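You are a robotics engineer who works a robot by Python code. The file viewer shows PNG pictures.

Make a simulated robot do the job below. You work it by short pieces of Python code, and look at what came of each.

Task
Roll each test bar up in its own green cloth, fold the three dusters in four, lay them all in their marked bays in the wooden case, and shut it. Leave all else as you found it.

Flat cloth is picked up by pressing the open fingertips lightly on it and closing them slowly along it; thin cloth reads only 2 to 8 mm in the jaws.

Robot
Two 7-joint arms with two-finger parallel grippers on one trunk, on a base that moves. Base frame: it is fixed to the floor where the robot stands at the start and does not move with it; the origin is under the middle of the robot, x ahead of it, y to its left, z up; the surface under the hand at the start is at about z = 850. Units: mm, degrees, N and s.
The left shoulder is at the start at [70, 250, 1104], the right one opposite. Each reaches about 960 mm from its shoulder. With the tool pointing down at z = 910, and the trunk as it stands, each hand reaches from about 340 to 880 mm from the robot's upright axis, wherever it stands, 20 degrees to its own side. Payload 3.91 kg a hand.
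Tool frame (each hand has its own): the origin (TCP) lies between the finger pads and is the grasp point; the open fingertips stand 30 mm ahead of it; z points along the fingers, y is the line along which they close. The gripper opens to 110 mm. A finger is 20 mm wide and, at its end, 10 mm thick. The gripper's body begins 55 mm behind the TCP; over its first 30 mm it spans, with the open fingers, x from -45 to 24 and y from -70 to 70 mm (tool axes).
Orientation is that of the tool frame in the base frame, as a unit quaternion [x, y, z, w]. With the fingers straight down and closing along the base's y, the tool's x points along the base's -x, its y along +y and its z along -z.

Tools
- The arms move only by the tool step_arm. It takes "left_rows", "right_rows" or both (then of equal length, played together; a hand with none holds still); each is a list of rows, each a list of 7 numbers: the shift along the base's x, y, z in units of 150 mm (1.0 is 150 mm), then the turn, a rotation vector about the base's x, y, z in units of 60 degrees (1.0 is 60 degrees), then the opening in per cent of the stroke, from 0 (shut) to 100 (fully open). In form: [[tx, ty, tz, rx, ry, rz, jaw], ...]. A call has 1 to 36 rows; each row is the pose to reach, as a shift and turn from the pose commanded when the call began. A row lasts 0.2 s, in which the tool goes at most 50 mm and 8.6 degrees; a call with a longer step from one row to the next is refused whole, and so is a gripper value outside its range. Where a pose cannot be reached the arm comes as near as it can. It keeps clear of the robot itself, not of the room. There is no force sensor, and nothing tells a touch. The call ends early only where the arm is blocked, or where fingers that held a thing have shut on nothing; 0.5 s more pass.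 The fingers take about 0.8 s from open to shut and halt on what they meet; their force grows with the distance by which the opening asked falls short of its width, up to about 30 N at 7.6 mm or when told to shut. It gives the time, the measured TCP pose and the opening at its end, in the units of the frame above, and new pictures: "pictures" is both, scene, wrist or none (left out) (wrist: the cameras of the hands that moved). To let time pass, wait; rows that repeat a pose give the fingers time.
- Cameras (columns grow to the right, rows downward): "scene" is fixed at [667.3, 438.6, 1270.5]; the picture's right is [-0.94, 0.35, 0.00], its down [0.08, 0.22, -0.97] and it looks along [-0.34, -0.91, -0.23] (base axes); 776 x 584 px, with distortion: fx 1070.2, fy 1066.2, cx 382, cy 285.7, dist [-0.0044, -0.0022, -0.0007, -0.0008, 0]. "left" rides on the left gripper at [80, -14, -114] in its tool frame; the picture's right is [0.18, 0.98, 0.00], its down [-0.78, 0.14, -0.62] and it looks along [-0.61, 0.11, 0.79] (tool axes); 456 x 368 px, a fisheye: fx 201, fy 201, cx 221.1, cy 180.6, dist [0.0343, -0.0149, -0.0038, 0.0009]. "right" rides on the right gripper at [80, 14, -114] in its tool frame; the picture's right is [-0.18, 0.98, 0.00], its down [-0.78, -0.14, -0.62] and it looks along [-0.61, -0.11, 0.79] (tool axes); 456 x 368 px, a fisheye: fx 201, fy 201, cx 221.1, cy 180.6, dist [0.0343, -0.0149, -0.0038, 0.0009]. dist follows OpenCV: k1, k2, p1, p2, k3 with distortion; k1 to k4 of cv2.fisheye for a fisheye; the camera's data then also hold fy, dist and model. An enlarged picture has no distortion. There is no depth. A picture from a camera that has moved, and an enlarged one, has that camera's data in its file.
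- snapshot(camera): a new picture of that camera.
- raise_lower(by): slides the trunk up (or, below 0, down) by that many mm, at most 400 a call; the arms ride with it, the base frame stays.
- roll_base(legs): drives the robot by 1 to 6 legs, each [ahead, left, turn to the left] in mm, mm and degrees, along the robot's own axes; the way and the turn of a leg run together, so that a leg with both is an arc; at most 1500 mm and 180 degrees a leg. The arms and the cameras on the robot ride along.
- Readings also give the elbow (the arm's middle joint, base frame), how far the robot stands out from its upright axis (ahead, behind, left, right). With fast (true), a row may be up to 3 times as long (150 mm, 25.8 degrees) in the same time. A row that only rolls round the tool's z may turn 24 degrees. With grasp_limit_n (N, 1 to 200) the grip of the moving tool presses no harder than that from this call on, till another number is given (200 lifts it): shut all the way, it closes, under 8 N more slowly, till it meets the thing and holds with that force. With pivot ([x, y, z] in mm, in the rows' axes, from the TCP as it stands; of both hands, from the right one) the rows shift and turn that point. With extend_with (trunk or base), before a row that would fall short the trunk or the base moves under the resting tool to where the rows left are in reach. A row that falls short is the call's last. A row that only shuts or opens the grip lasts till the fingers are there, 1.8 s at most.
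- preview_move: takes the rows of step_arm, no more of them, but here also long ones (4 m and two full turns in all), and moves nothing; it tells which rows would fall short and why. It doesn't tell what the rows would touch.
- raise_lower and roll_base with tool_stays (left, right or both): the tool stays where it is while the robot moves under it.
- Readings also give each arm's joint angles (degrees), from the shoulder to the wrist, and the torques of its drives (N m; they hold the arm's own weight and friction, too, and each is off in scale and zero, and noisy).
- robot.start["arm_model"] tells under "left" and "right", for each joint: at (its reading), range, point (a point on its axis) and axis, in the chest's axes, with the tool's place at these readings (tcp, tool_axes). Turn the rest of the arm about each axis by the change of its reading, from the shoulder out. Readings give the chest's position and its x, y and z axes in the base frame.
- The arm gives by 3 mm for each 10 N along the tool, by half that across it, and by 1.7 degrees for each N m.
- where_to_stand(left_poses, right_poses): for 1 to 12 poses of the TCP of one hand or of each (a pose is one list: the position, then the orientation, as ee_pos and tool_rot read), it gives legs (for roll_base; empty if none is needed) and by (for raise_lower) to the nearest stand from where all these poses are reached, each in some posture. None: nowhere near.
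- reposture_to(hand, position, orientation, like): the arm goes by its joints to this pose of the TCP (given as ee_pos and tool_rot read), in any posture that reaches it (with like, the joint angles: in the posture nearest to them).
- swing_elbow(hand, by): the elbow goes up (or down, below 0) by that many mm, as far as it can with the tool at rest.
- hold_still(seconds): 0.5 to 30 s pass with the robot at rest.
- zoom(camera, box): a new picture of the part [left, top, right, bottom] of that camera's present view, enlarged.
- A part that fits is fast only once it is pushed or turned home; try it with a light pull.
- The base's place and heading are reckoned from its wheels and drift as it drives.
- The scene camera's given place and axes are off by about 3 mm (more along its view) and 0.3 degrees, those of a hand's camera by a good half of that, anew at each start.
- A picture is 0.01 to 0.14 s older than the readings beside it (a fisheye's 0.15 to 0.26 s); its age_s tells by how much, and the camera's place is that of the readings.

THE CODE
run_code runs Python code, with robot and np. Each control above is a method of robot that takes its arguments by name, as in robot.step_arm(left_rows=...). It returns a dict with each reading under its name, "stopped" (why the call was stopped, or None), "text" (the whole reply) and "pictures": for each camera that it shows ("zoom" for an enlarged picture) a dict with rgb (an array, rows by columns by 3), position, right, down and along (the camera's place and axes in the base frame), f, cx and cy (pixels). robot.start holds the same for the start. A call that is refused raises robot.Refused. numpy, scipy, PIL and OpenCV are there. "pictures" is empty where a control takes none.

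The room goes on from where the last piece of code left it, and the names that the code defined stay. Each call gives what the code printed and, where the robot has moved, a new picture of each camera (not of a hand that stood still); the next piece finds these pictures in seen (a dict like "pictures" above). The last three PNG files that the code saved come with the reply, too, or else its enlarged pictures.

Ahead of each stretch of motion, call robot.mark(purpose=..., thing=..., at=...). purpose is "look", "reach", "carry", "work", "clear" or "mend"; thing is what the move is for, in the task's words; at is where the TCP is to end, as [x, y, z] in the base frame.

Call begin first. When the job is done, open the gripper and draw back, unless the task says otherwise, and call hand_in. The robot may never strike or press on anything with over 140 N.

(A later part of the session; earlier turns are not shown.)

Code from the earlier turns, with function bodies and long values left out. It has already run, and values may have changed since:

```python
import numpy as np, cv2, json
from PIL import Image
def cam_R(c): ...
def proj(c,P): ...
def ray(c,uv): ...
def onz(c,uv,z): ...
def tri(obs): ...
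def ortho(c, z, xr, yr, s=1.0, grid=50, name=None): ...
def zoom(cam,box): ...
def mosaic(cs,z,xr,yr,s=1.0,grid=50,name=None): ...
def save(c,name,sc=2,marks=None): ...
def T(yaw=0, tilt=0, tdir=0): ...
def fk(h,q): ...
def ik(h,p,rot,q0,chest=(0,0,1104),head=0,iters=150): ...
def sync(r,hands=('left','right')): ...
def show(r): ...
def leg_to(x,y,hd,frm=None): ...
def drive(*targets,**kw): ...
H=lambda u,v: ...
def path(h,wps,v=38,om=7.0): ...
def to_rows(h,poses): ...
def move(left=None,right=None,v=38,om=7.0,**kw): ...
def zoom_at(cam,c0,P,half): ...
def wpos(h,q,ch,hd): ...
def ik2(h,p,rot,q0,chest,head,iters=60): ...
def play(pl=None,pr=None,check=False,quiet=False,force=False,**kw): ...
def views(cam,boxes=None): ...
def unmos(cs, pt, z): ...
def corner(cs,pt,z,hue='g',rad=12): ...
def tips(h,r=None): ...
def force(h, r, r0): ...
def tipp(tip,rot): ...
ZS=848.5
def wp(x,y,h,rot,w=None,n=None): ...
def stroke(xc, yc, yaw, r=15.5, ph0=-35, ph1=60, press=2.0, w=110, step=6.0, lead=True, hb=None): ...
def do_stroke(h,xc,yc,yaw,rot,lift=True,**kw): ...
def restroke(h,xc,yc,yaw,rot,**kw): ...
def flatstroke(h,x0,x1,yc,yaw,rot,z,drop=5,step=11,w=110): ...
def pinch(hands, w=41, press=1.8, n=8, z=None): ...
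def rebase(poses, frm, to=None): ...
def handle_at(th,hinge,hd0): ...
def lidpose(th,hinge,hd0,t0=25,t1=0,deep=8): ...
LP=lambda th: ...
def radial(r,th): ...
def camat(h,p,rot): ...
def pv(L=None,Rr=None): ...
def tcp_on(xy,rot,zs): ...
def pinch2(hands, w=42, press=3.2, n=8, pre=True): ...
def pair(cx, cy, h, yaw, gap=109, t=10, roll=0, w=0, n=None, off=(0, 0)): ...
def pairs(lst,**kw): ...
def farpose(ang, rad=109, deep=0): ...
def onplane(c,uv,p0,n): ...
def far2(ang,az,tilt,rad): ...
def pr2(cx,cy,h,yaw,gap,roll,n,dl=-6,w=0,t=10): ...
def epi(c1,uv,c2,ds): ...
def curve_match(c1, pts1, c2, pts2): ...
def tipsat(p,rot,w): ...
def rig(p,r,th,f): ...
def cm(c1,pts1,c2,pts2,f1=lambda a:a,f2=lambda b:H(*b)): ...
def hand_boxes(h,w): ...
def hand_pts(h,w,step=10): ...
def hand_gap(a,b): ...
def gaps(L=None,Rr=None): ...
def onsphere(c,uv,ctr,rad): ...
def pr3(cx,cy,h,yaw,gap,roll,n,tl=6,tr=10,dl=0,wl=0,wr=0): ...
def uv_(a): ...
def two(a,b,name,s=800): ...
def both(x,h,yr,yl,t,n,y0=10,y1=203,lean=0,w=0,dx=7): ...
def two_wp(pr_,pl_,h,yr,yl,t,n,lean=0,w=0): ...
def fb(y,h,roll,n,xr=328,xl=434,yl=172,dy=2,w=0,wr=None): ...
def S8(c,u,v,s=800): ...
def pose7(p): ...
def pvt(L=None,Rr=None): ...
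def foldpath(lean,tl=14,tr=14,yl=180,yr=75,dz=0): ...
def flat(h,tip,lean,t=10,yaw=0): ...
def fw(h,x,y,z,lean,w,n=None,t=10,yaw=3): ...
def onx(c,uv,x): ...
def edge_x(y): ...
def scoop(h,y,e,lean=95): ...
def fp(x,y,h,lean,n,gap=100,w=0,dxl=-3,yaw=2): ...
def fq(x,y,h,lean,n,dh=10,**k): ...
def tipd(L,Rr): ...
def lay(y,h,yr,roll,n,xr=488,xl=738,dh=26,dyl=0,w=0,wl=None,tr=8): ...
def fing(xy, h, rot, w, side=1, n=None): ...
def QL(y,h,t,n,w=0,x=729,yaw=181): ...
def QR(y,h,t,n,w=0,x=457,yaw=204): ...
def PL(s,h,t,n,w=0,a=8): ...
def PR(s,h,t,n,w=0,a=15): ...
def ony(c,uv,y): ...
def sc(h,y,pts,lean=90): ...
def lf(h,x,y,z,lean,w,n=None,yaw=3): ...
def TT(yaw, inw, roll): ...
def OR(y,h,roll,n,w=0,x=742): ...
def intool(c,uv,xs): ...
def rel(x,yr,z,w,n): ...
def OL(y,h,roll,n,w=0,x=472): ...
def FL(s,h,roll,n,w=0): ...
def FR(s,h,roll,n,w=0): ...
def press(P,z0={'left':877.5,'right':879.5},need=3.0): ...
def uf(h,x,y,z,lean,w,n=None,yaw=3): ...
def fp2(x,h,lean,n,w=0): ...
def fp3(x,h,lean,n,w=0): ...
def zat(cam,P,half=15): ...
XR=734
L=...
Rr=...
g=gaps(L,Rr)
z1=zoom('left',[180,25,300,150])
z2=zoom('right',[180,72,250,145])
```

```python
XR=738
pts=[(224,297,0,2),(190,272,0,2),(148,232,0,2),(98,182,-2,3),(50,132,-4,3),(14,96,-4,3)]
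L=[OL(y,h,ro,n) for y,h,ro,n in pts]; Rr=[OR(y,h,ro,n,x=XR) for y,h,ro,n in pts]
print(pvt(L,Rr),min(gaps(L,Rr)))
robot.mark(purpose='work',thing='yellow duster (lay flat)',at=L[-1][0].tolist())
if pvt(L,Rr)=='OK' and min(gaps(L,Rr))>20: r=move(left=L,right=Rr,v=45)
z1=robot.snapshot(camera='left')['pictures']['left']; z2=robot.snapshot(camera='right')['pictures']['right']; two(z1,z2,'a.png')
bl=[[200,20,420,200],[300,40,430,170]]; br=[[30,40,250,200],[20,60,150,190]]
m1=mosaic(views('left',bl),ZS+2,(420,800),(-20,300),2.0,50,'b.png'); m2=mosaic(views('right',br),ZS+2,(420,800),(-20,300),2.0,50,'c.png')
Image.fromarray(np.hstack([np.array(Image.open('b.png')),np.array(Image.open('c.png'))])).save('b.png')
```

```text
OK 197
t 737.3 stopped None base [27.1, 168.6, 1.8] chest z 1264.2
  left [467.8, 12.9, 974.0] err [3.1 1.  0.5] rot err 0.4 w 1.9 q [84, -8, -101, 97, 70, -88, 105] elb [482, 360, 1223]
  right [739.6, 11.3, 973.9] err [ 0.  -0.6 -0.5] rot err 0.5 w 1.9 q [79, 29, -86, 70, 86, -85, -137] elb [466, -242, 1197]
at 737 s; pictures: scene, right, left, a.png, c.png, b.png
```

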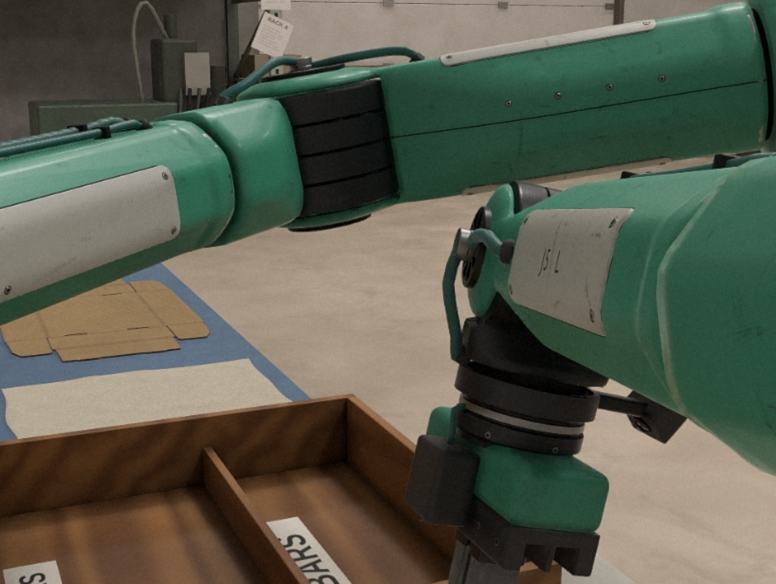

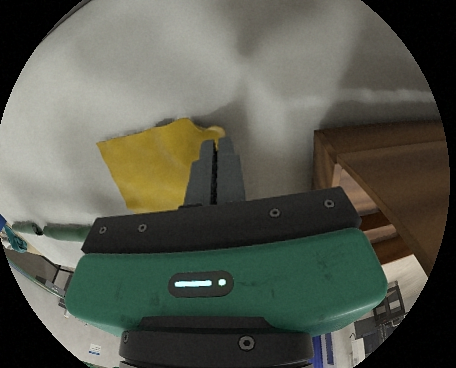

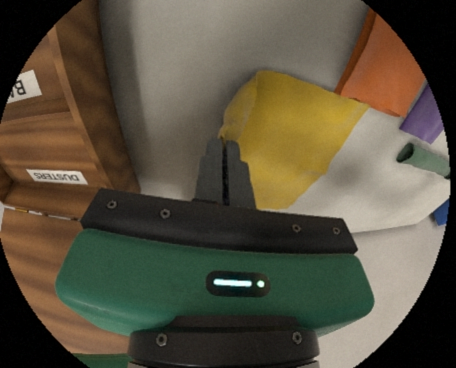

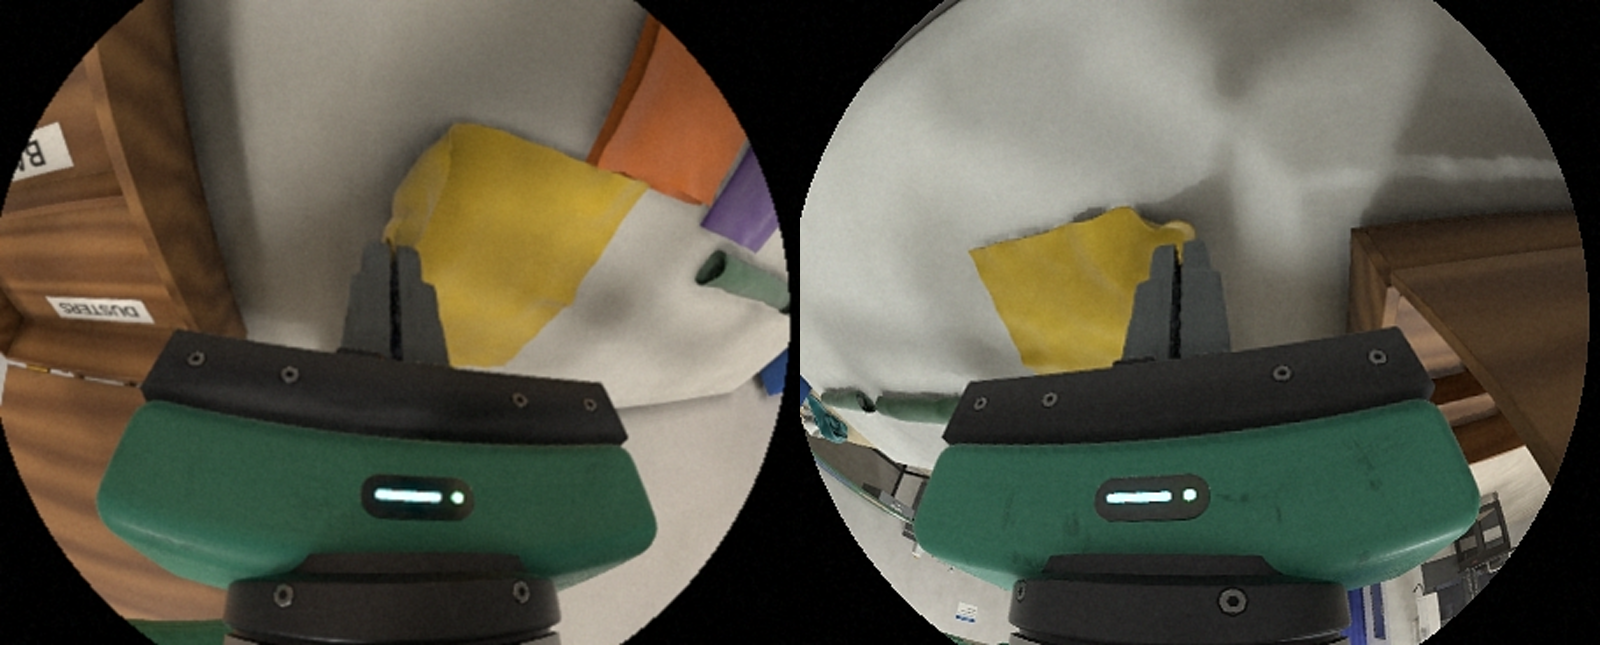

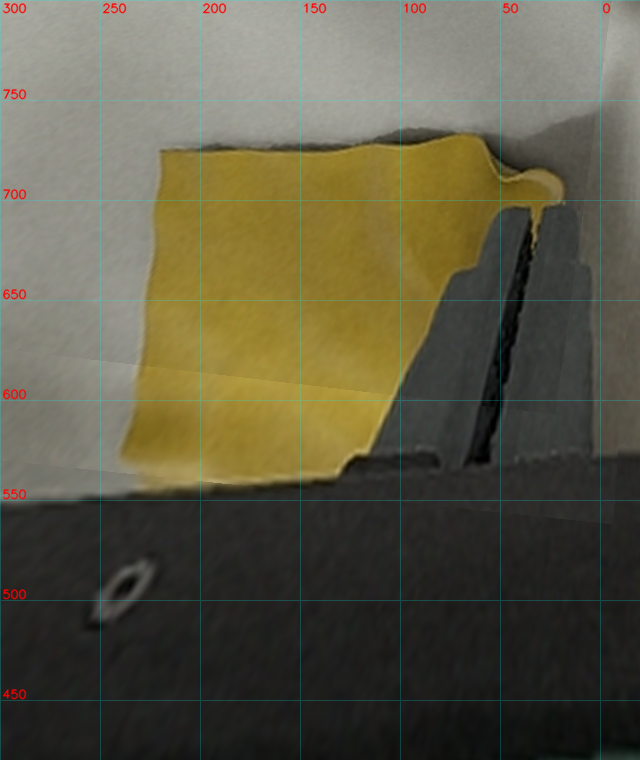

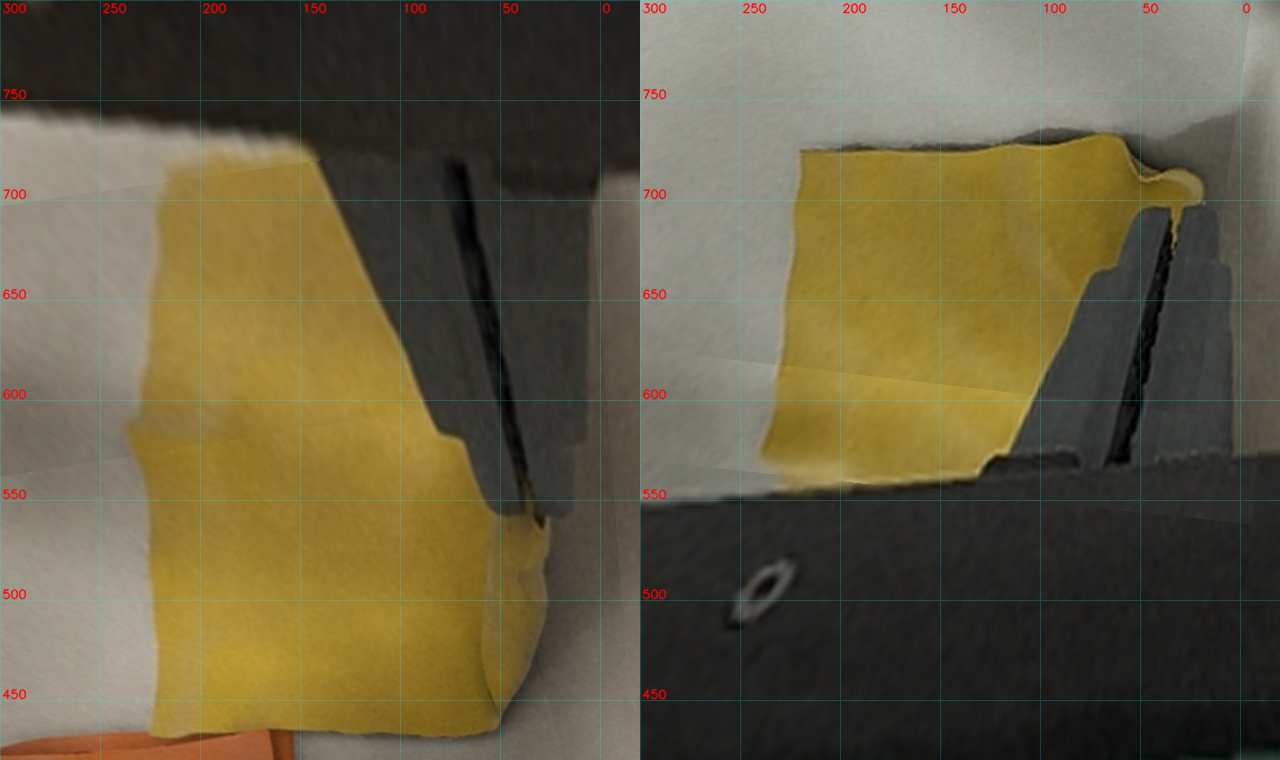

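```python
yl0,yr0=224,220
pts=[(160,130,2,3,464,730),(124,110,12,2,458,723),(88,76,20,2,454,719),(56,48,24,2,452,717),(32,40,26,2,451,716),(14,24,26,2,451,716)]
L=[OL(yl0-s,h,ro,n,x=xl) for s,h,ro,n,xl,xr in pts]; Rr=[OR(yr0-s,h,ro,n,x=xr) for s,h,ro,n,xl,xr in pts]
print(pvt(L,Rr),min(gaps(L,Rr)))
robot.mark(purpose='work',thing='yellow duster (first fold)',at=L[-1][0].tolist())
if pvt(L,Rr)=='OK' and min(gaps(L,Rr))>20: r=move(left=L,right=Rr,v=45)
z1=robot.snapshot(camera='left')['pictures']['left']; z2=robot.snapshot(camera='right')['pictures']['right']; two(z1,z2,'a.png')
z1=zoom('left',[100,50,300,210]); z2=zoom('right',[150,50,350,210]); two(z1,z2,'b.png')
```

```text
OK 195
t 740.3 stopped None base [27.1, 168.6, 1.8] chest z 1262.9
  left [446.6, 225.4, 899.1] err [2.6 2.4 0.5] rot err 0.5 w 1.9 q [72, 38, -106, 126, 43, -53, 99] elb [386, 664, 1156]
  right [717.5, 222.1, 899.4] err [-0.  3. -0.] rot err 0.3 w 1.9 q [76, -14, -100, 32, 74, -97, -130] elb [474, 47, 1169]
at 740 s; pictures: scene, right, left, a.png, b.png
```

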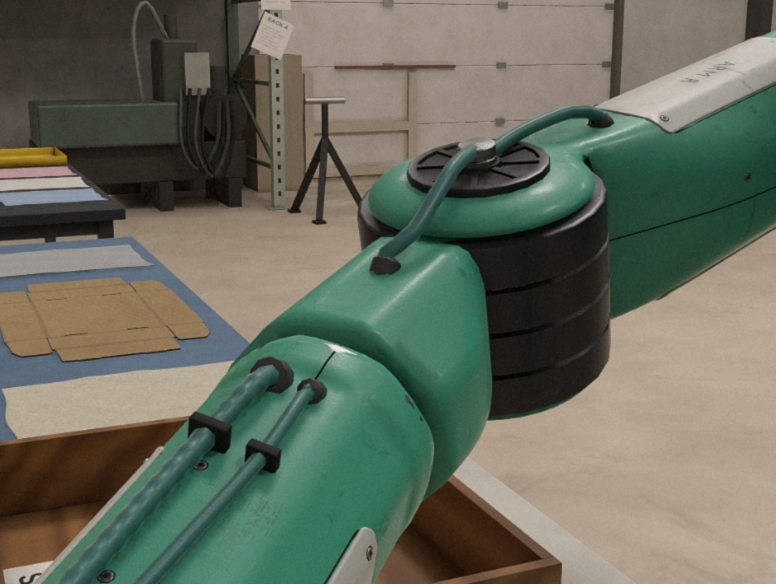

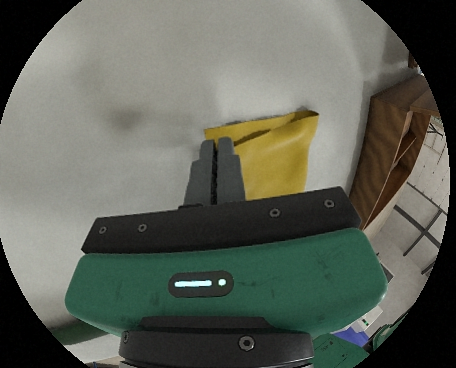

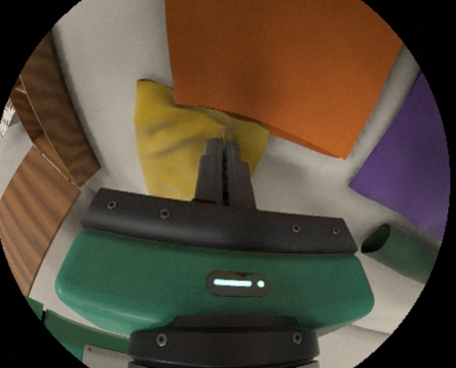

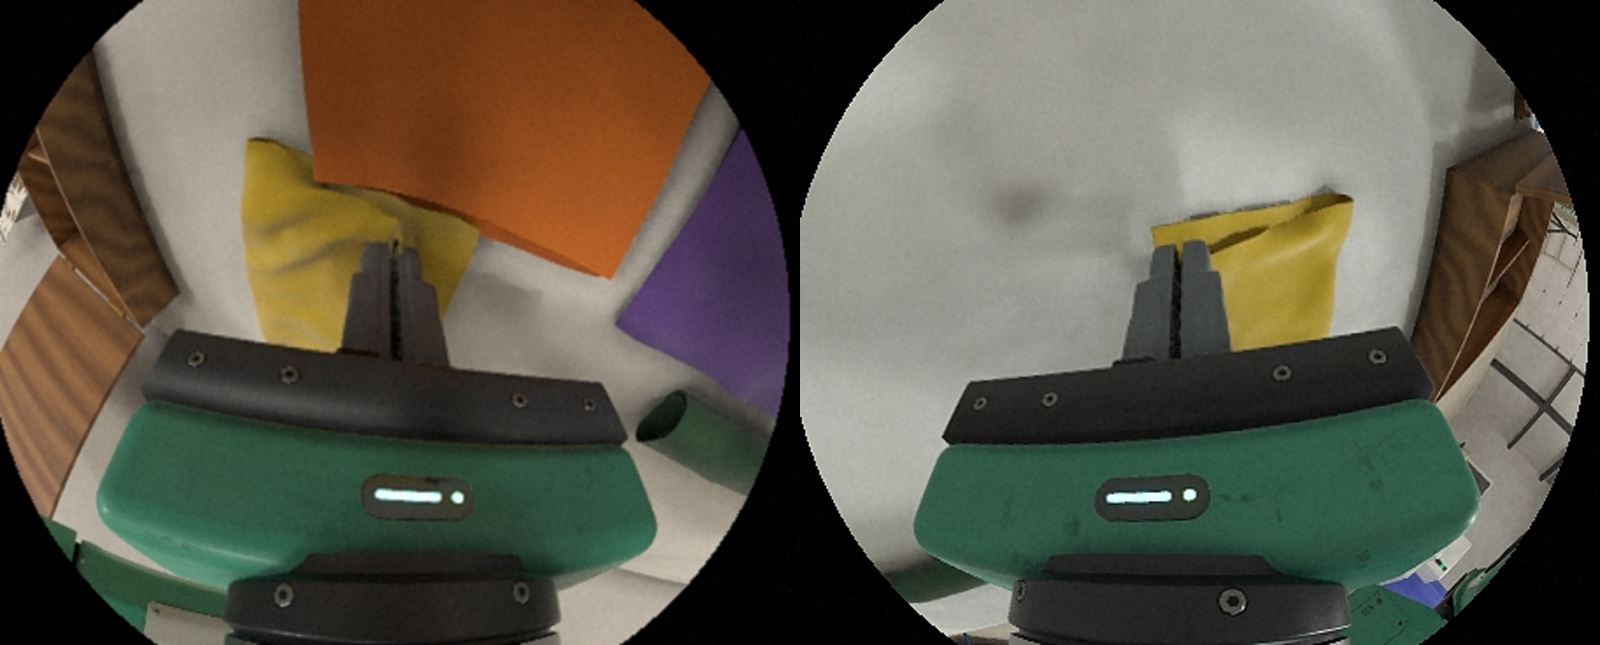

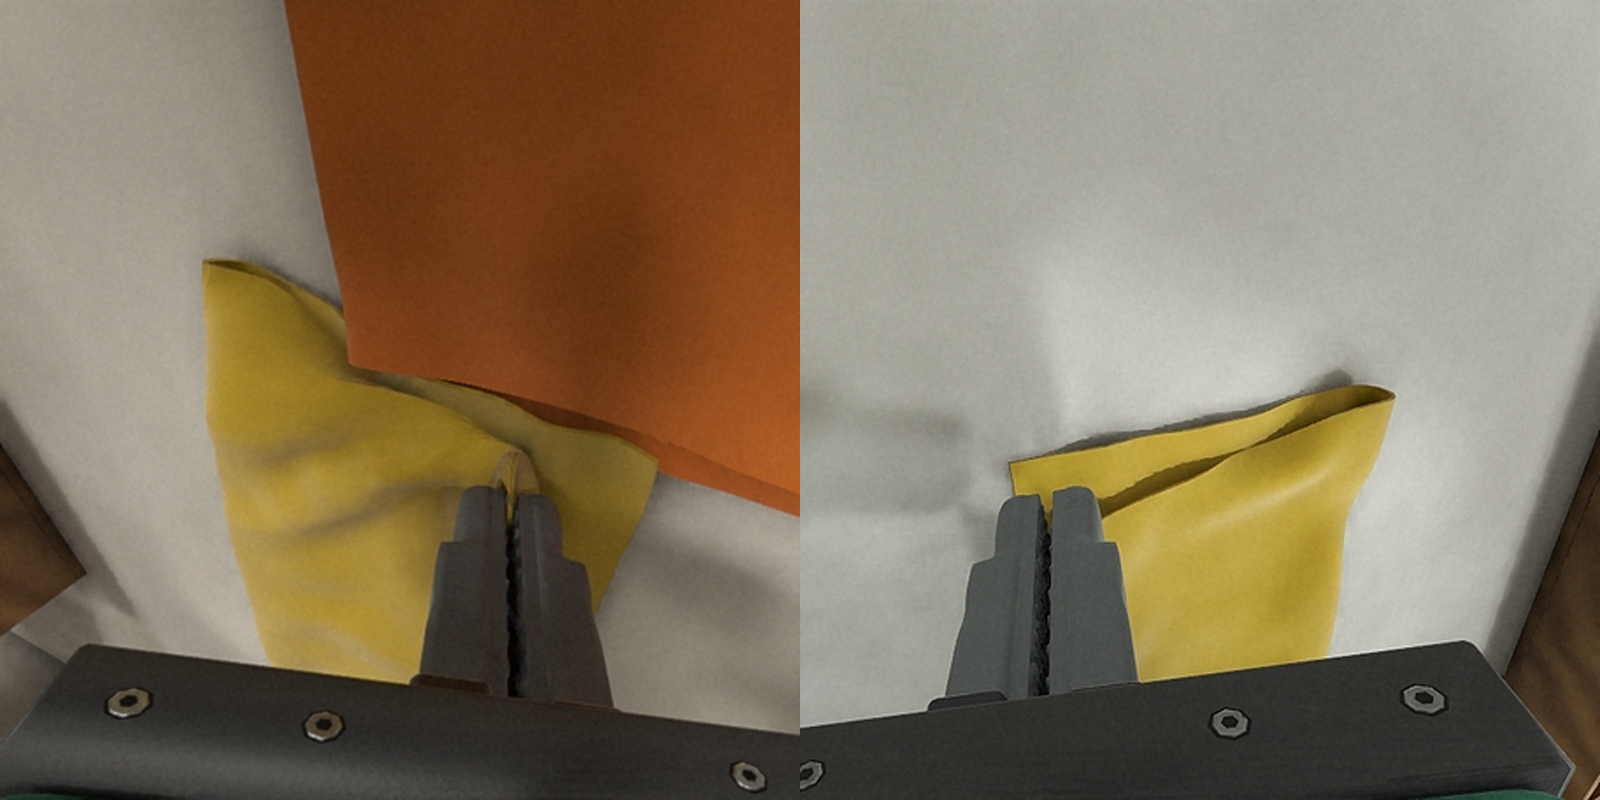

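```python
print('L corner',onz(z1,S8(z1,658,460),ZS+2).round(0),'crease',onz(z1,S8(z1,203,262),ZS+6).round(0),'tips',tips('left').mean(0).round(0))
print('R corner',onz(z2,S8(z2,209,463),ZS+3).round(0),'crease',onz(z2,S8(z2,594,395),ZS+7).round(0),'tips',tips('right').mean(0).round(0))
print(onz(z1,S8(z1,516,452),ZS+34).round(0))
```

```text
L corner [[432. 242. 850.]] crease [[426. 102. 854.]] tips [454. 213. 873.]
R corner [[728. 210. 852.]] crease [[702.  66. 856.]] tips [716. 209. 873.]
[[422. 216. 882.]]
at 740 s; pictures: none, as the robot has not moved
```

```python
bl=[[120,60,290,200],[125,65,230,150],[190,100,280,170]]; br=[[190,90,330,200],[200,100,330,160]]
m1=mosaic(views('left',bl),ZS+4,(390,760),(30,290),2.5,50,'b.png'); m2=mosaic(views('right',br),ZS+4,(390,760),(30,290),2.5,50,'c.png')
Image.fromarray(np.hstack([np.array(Image.open('b.png')),np.array(Image.open('c.png'))])).save('b.png')
a=zoom('left',[130,70,280,165]); save(a,'c.png',3)
```

```text
at 740 s; pictures: b.png, c.png
```

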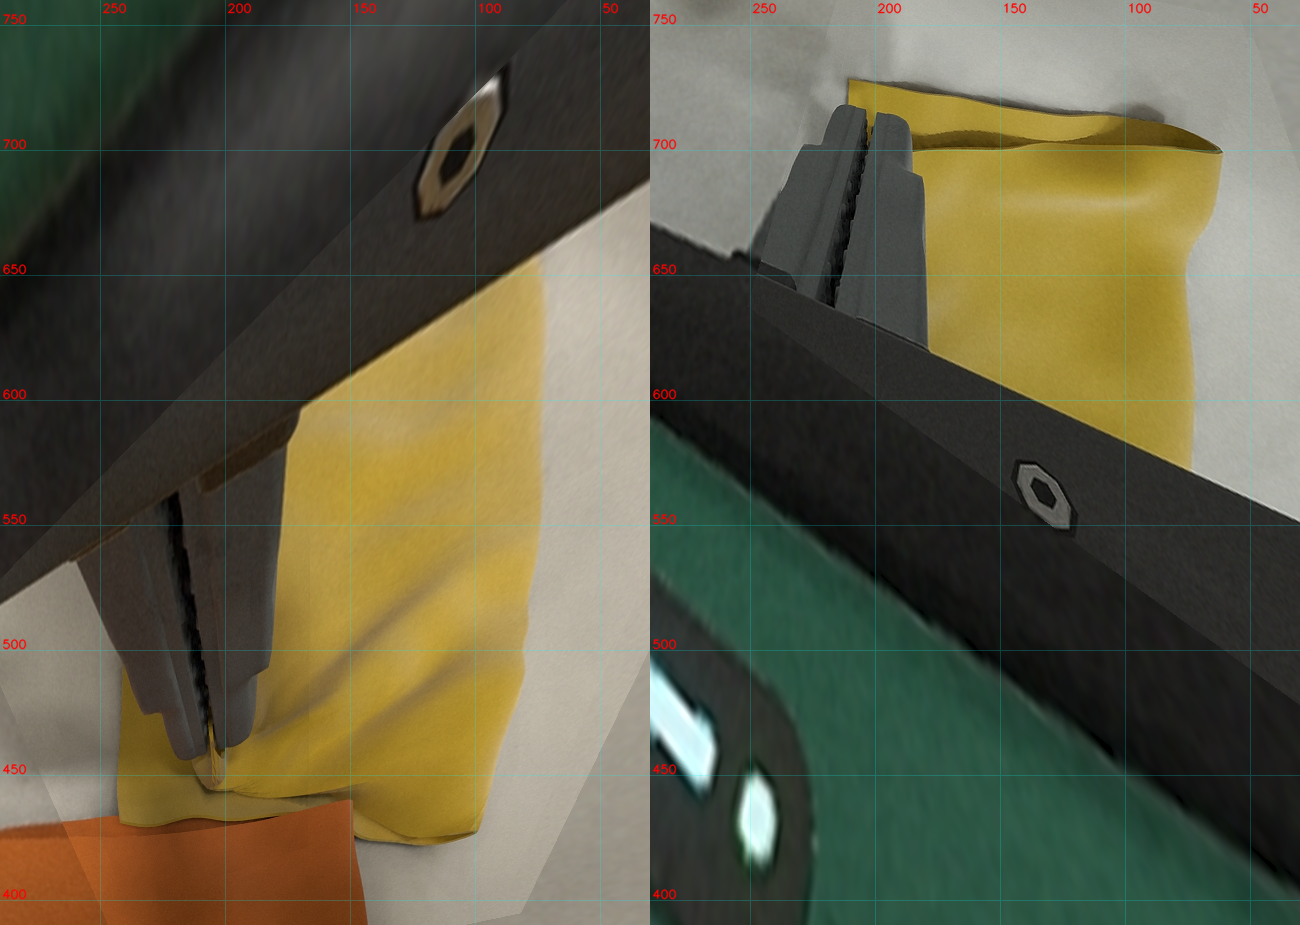

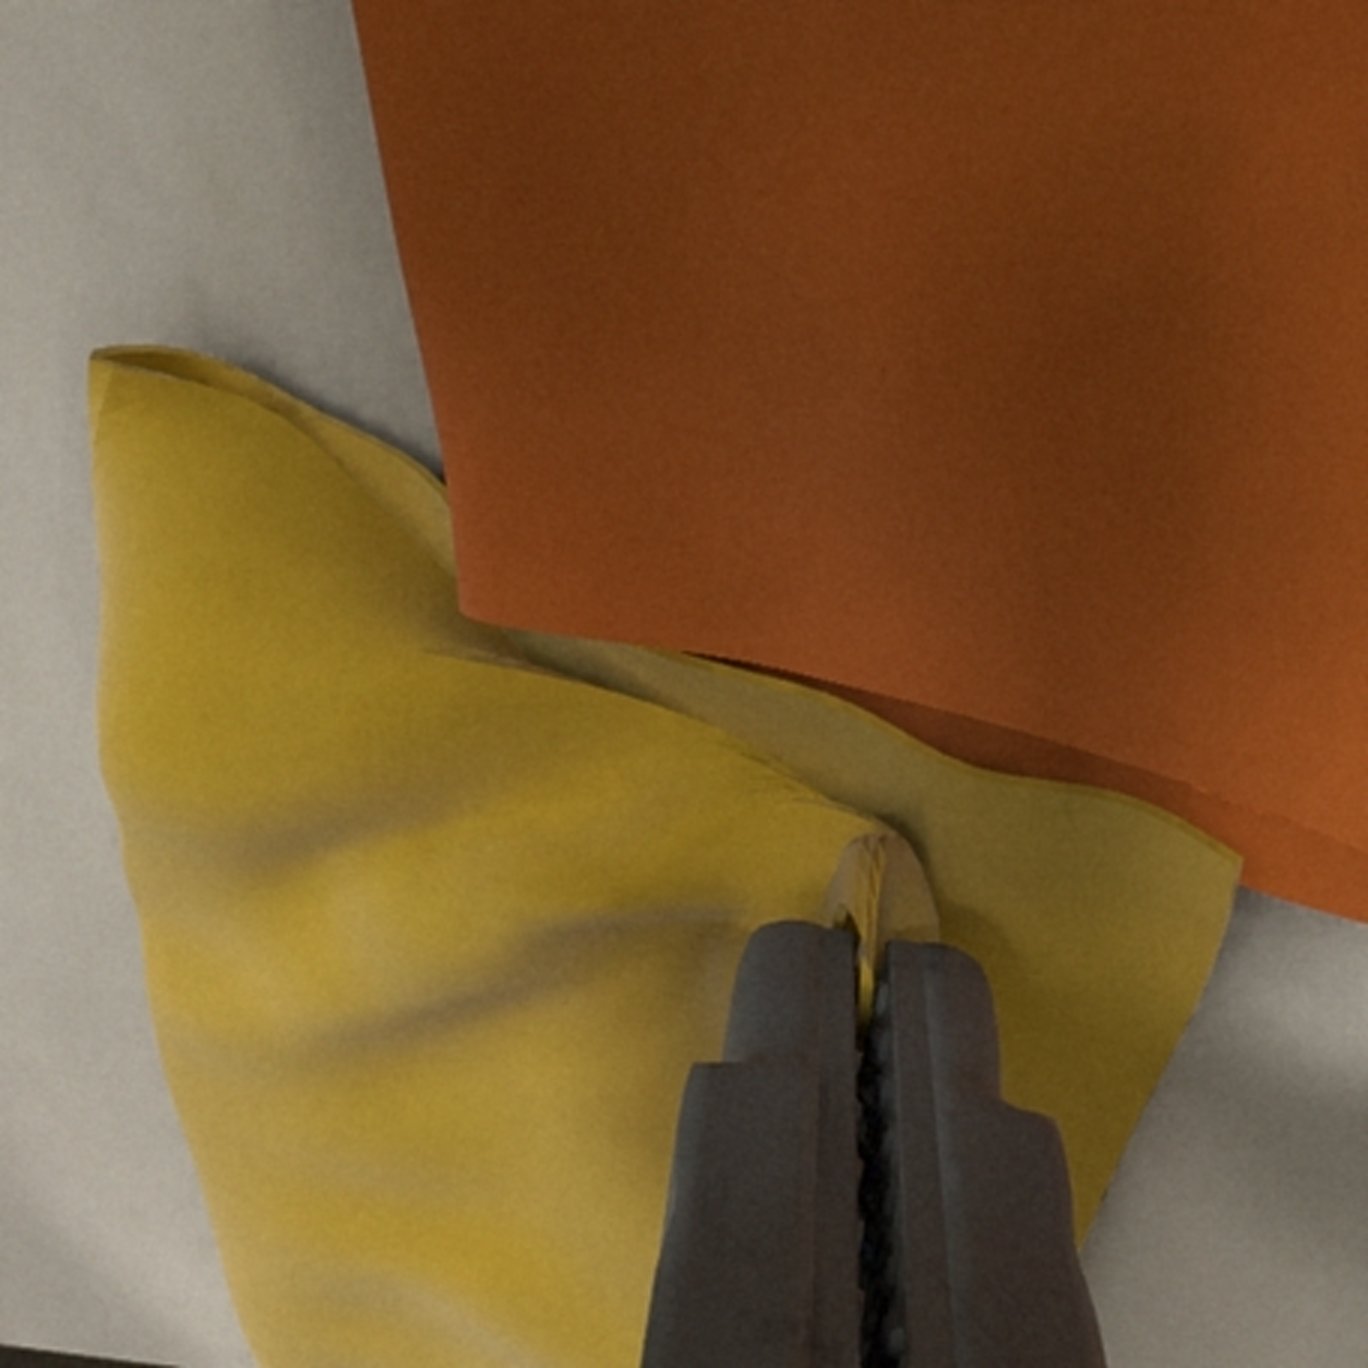

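```python
L=[OL(226,14,26,3,x=448)]; Rr=[OR(195,15,26,3,x=715)]
if pvt(L,Rr)=='OK' and min(gaps(L,Rr))>20: r=move(left=L,right=Rr)
m1=mosaic(views('left',bl),ZS+4,(390,760),(30,290),2.5,50,'b.png'); m2=mosaic(views('right',br),ZS+4,(390,760),(30,290),2.5,50,'c.png')
Image.fromarray(np.hstack([np.array(Image.open('b.png')),np.array(Image.open('c.png'))])).save('b.png')
z1=zoom('left',[100,50,300,210]); z2=zoom('right',[150,50,350,210]); two(z1,z2,'c.png'); print(tips('left').mean(0),tips('right').mean(0))
```

```text
t 741.3 stopped None base [27.1, 168.6, 1.8] chest z 1263.1
  left [444.8, 240.3, 890.0] err [3.8 1.3 1.4] rot err 0.6 w 1.9 q [71, 41, -107, 127, 42, -51, 98] elb [374, 678, 1153]
  right [716.4, 210.8, 890.5] err [-0.1  2.7  0.1] rot err 0.2 w 1.9 q [76, -12, -100, 35, 74, -96, -129] elb [477, 33, 1165]
[452.11881342 227.37808073 863.93356617] [714.83566849 197.64978766 863.58114448]
at 741 s; pictures: scene, right, left, b.png, c.png
```

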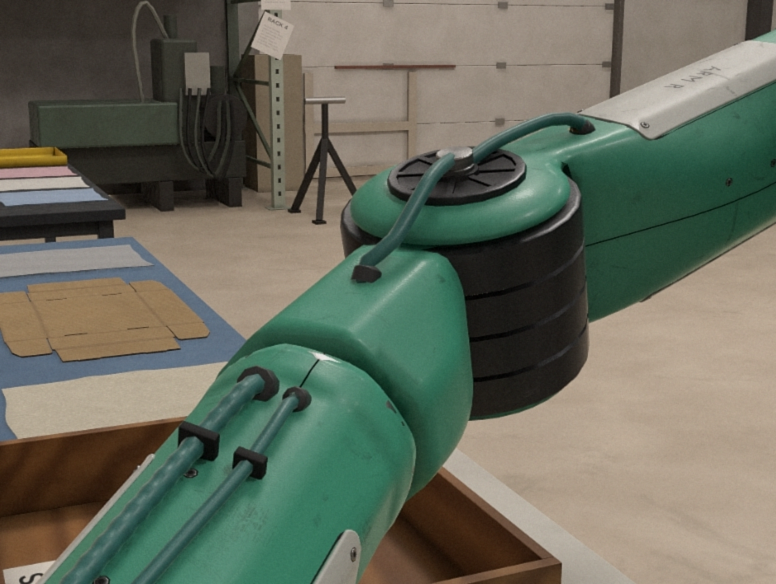

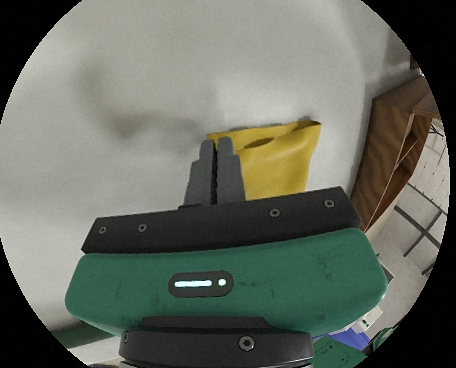

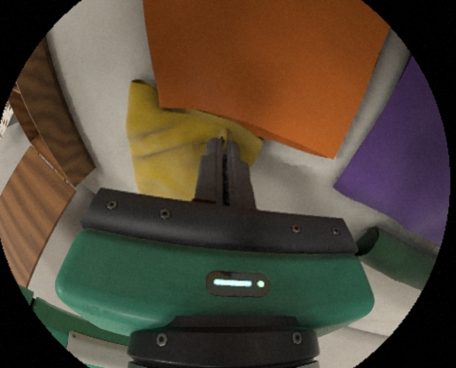

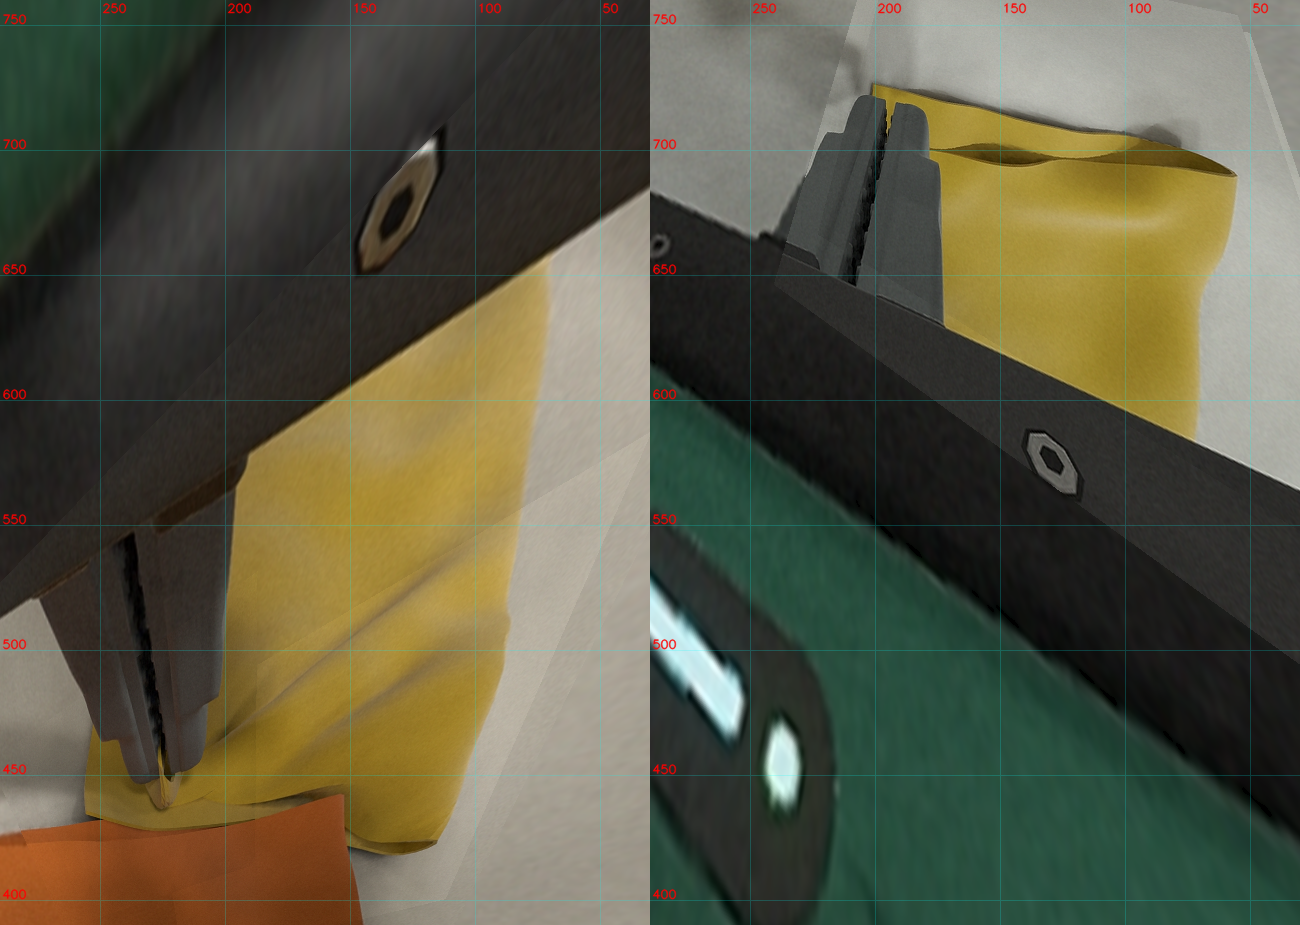

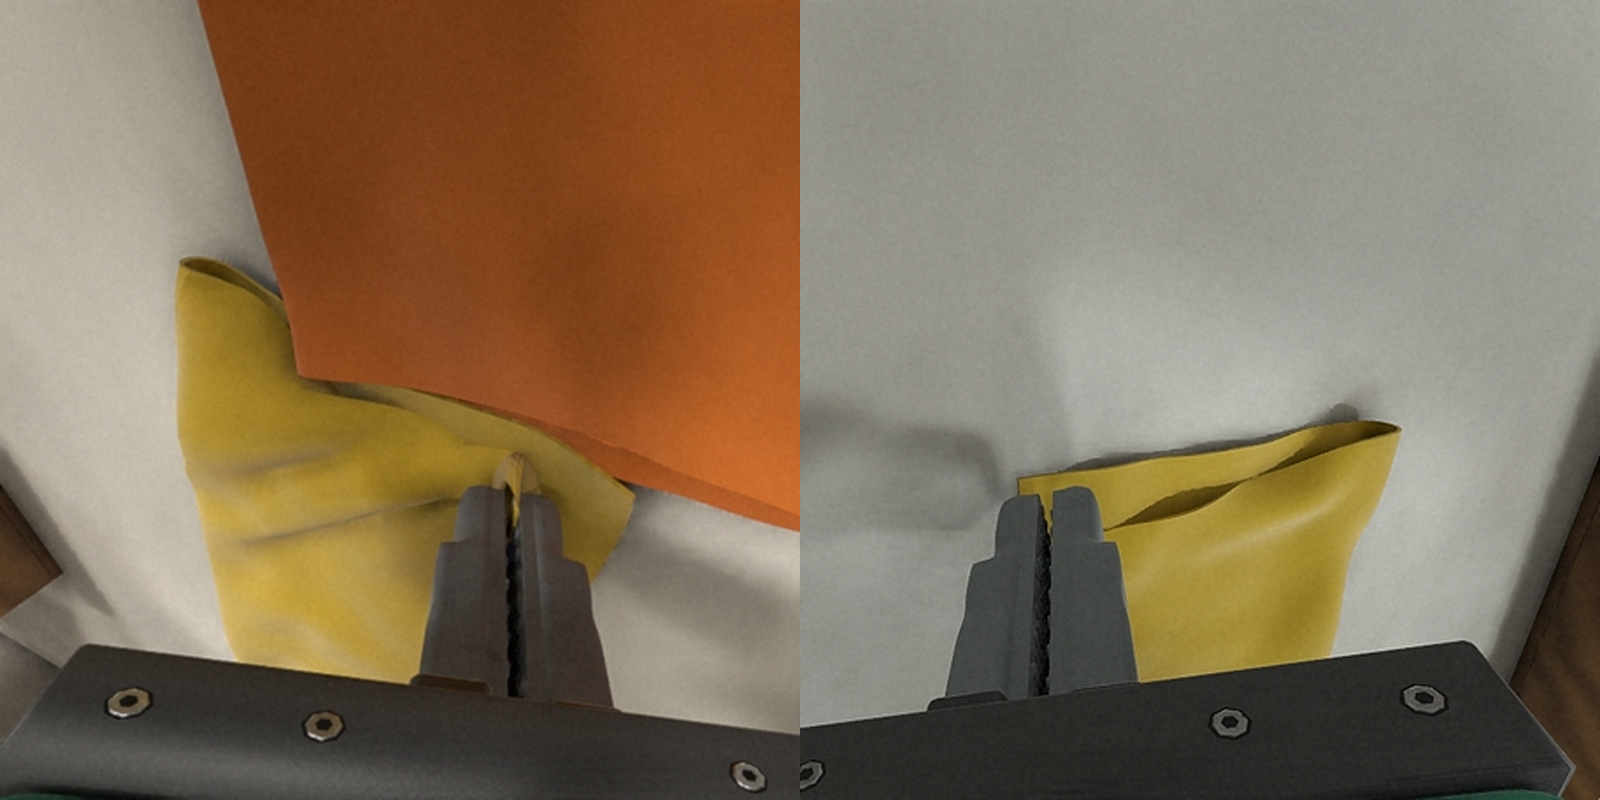

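```python
L=[OL(227,15,26,2,w=12,x=450),OL(250,19,26,3,w=12,x=452),OL(258,58,18,2,w=20,x=458),wp(505,190,95,T(315,6,270),30,7),wp(520,160,80,T(262,0,0),36,7)]
Rr=[OR(195,15,26,2,w=12,x=715),OR(219,19,26,3,w=12,x=717),OR(226,58,18,2,w=20,x=717),wp(712,160,95,T(135,4,270),30,7),wp(700,126,80,T(82,0,0),36,7)]
print(pvt(L,Rr),gaps(L,Rr))
robot.mark(purpose='clear',thing='yellow duster (first fold made)',at=L[-1][0].tolist())
if pvt(L,Rr)=='OK' and min(gaps(L,Rr))>20: r=move(left=L,right=Rr)
z1=robot.snapshot(camera='left')['pictures']['left']; z2=robot.snapshot(camera='right')['pictures']['right']; two(z1,z2,'a.png')
m1=mosaic(views('left'),ZS+4,(390,760),(10,290),2.5,50,'b.png'); m2=mosaic(views('right'),ZS+4,(390,760),(10,290),2.5,50,'c.png')
Image.fromarray(np.hstack([np.array(Image.open('b.png')),np.array(Image.open('c.png'))])).save('b.png')
```

```text
OK [198, 197, 197, 197, 197, 195, 192, 185, 174, 158, 141, 126, 112, 95, 87, 76, 64, 47, 39, 40, 40, 39]
t 746.3 stopped None base [27.1, 168.6, 1.8] chest z 1264.4
  left [520.8, 160.5, 958.2] err [ 0.8  0.5 -0.3] rot err 0.2 w 35.0 q [92, 14, -109, 103, 87, -71, -11] elb [479, 509, 1271]
  right [700.1, 126.1, 958.0] err [ 0.1  0.1 -0.5] rot err 0.1 w 34.8 q [76, 19, -84, 75, 77, -87, -24] elb [483, -177, 1172]
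at 746 s; pictures: scene, right, left, a.png, c.png, b.png
```

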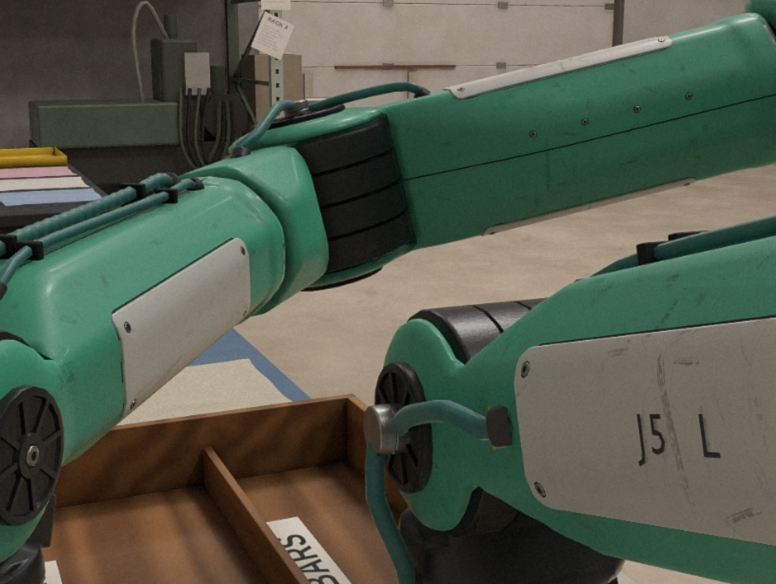

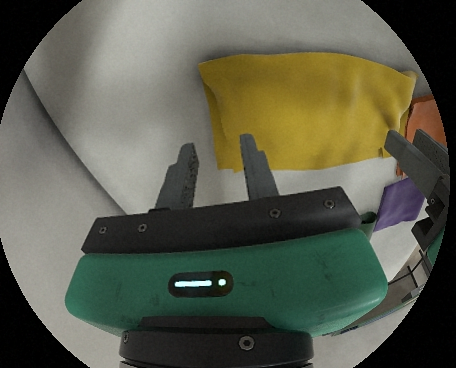

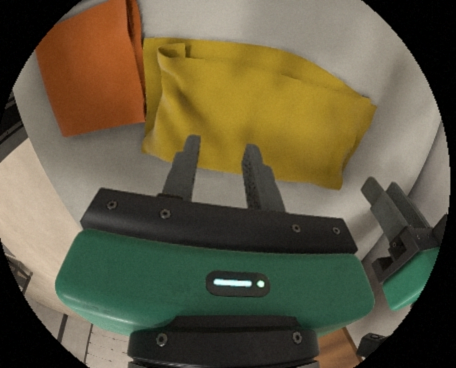

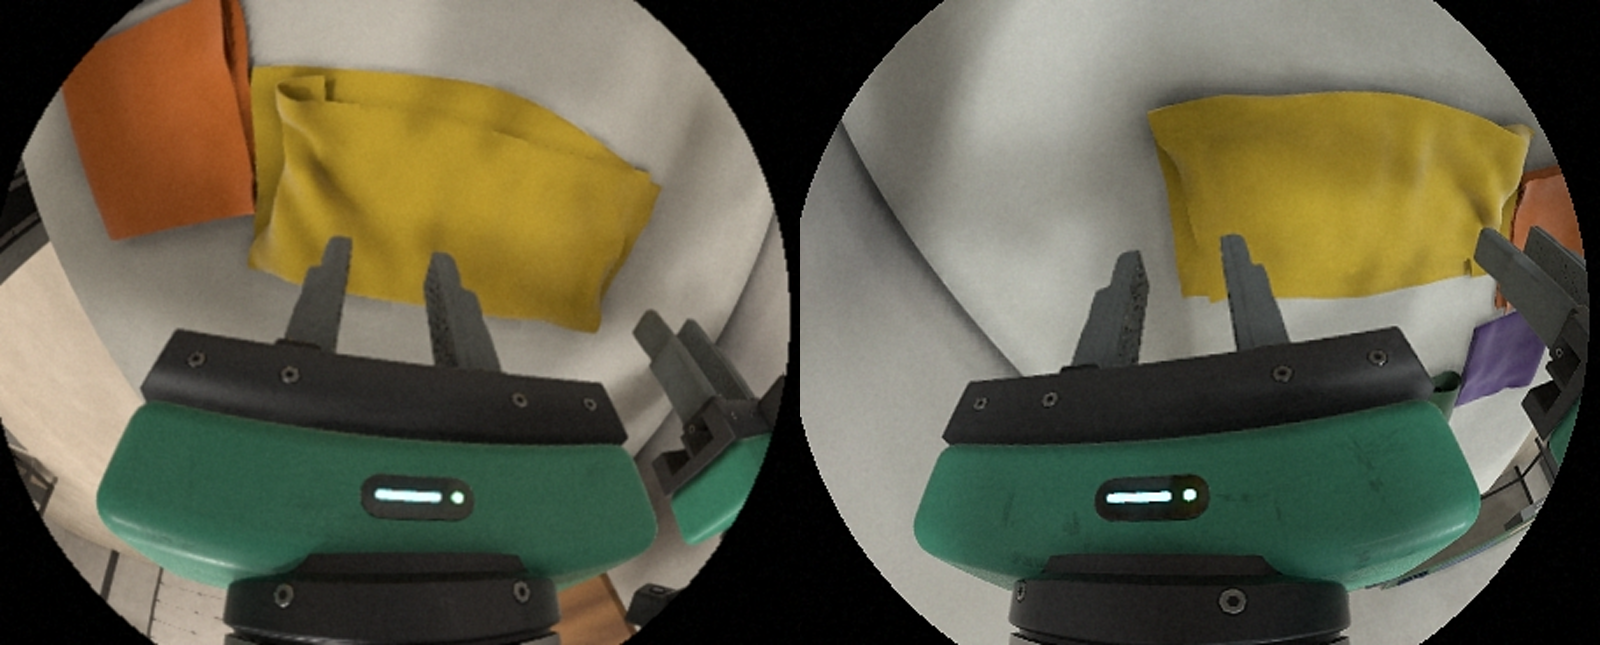

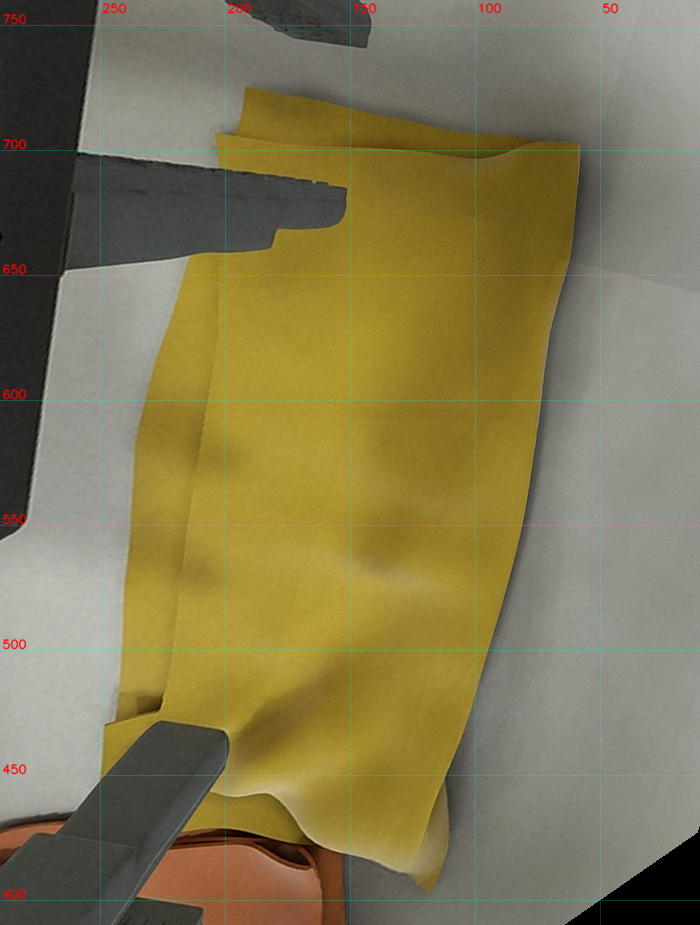

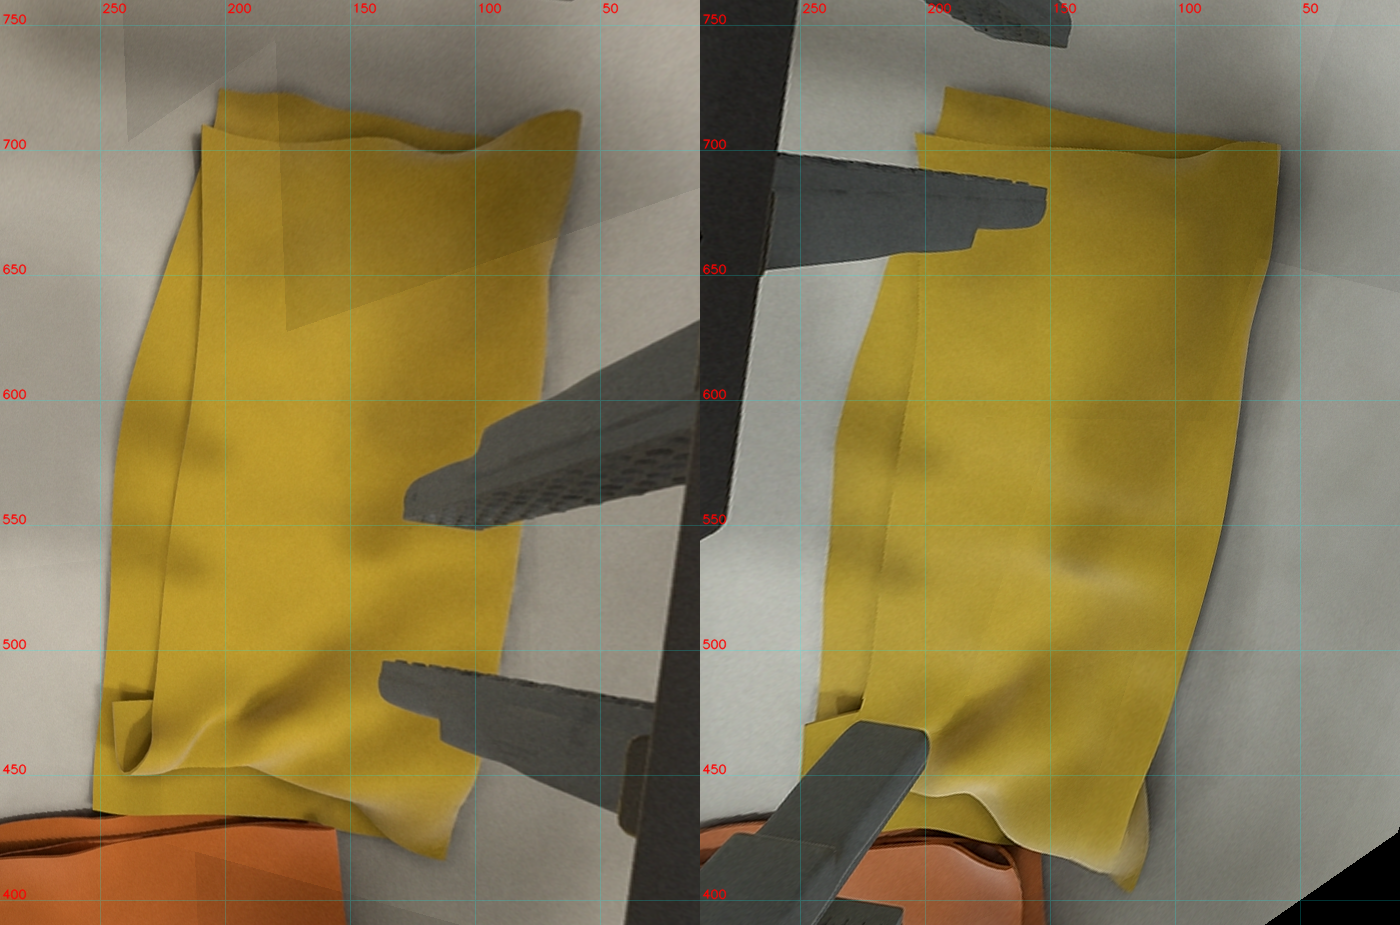

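```python
z1=zat('left',[460,225,858],30); z2=zat('right',[455,200,858],28); two(z1,z2,'a.png')
z3=zat('left',[440,170,858],55); save(z3,'b.png',2)
```

```text
at 746 s; pictures: a.png, b.png
```

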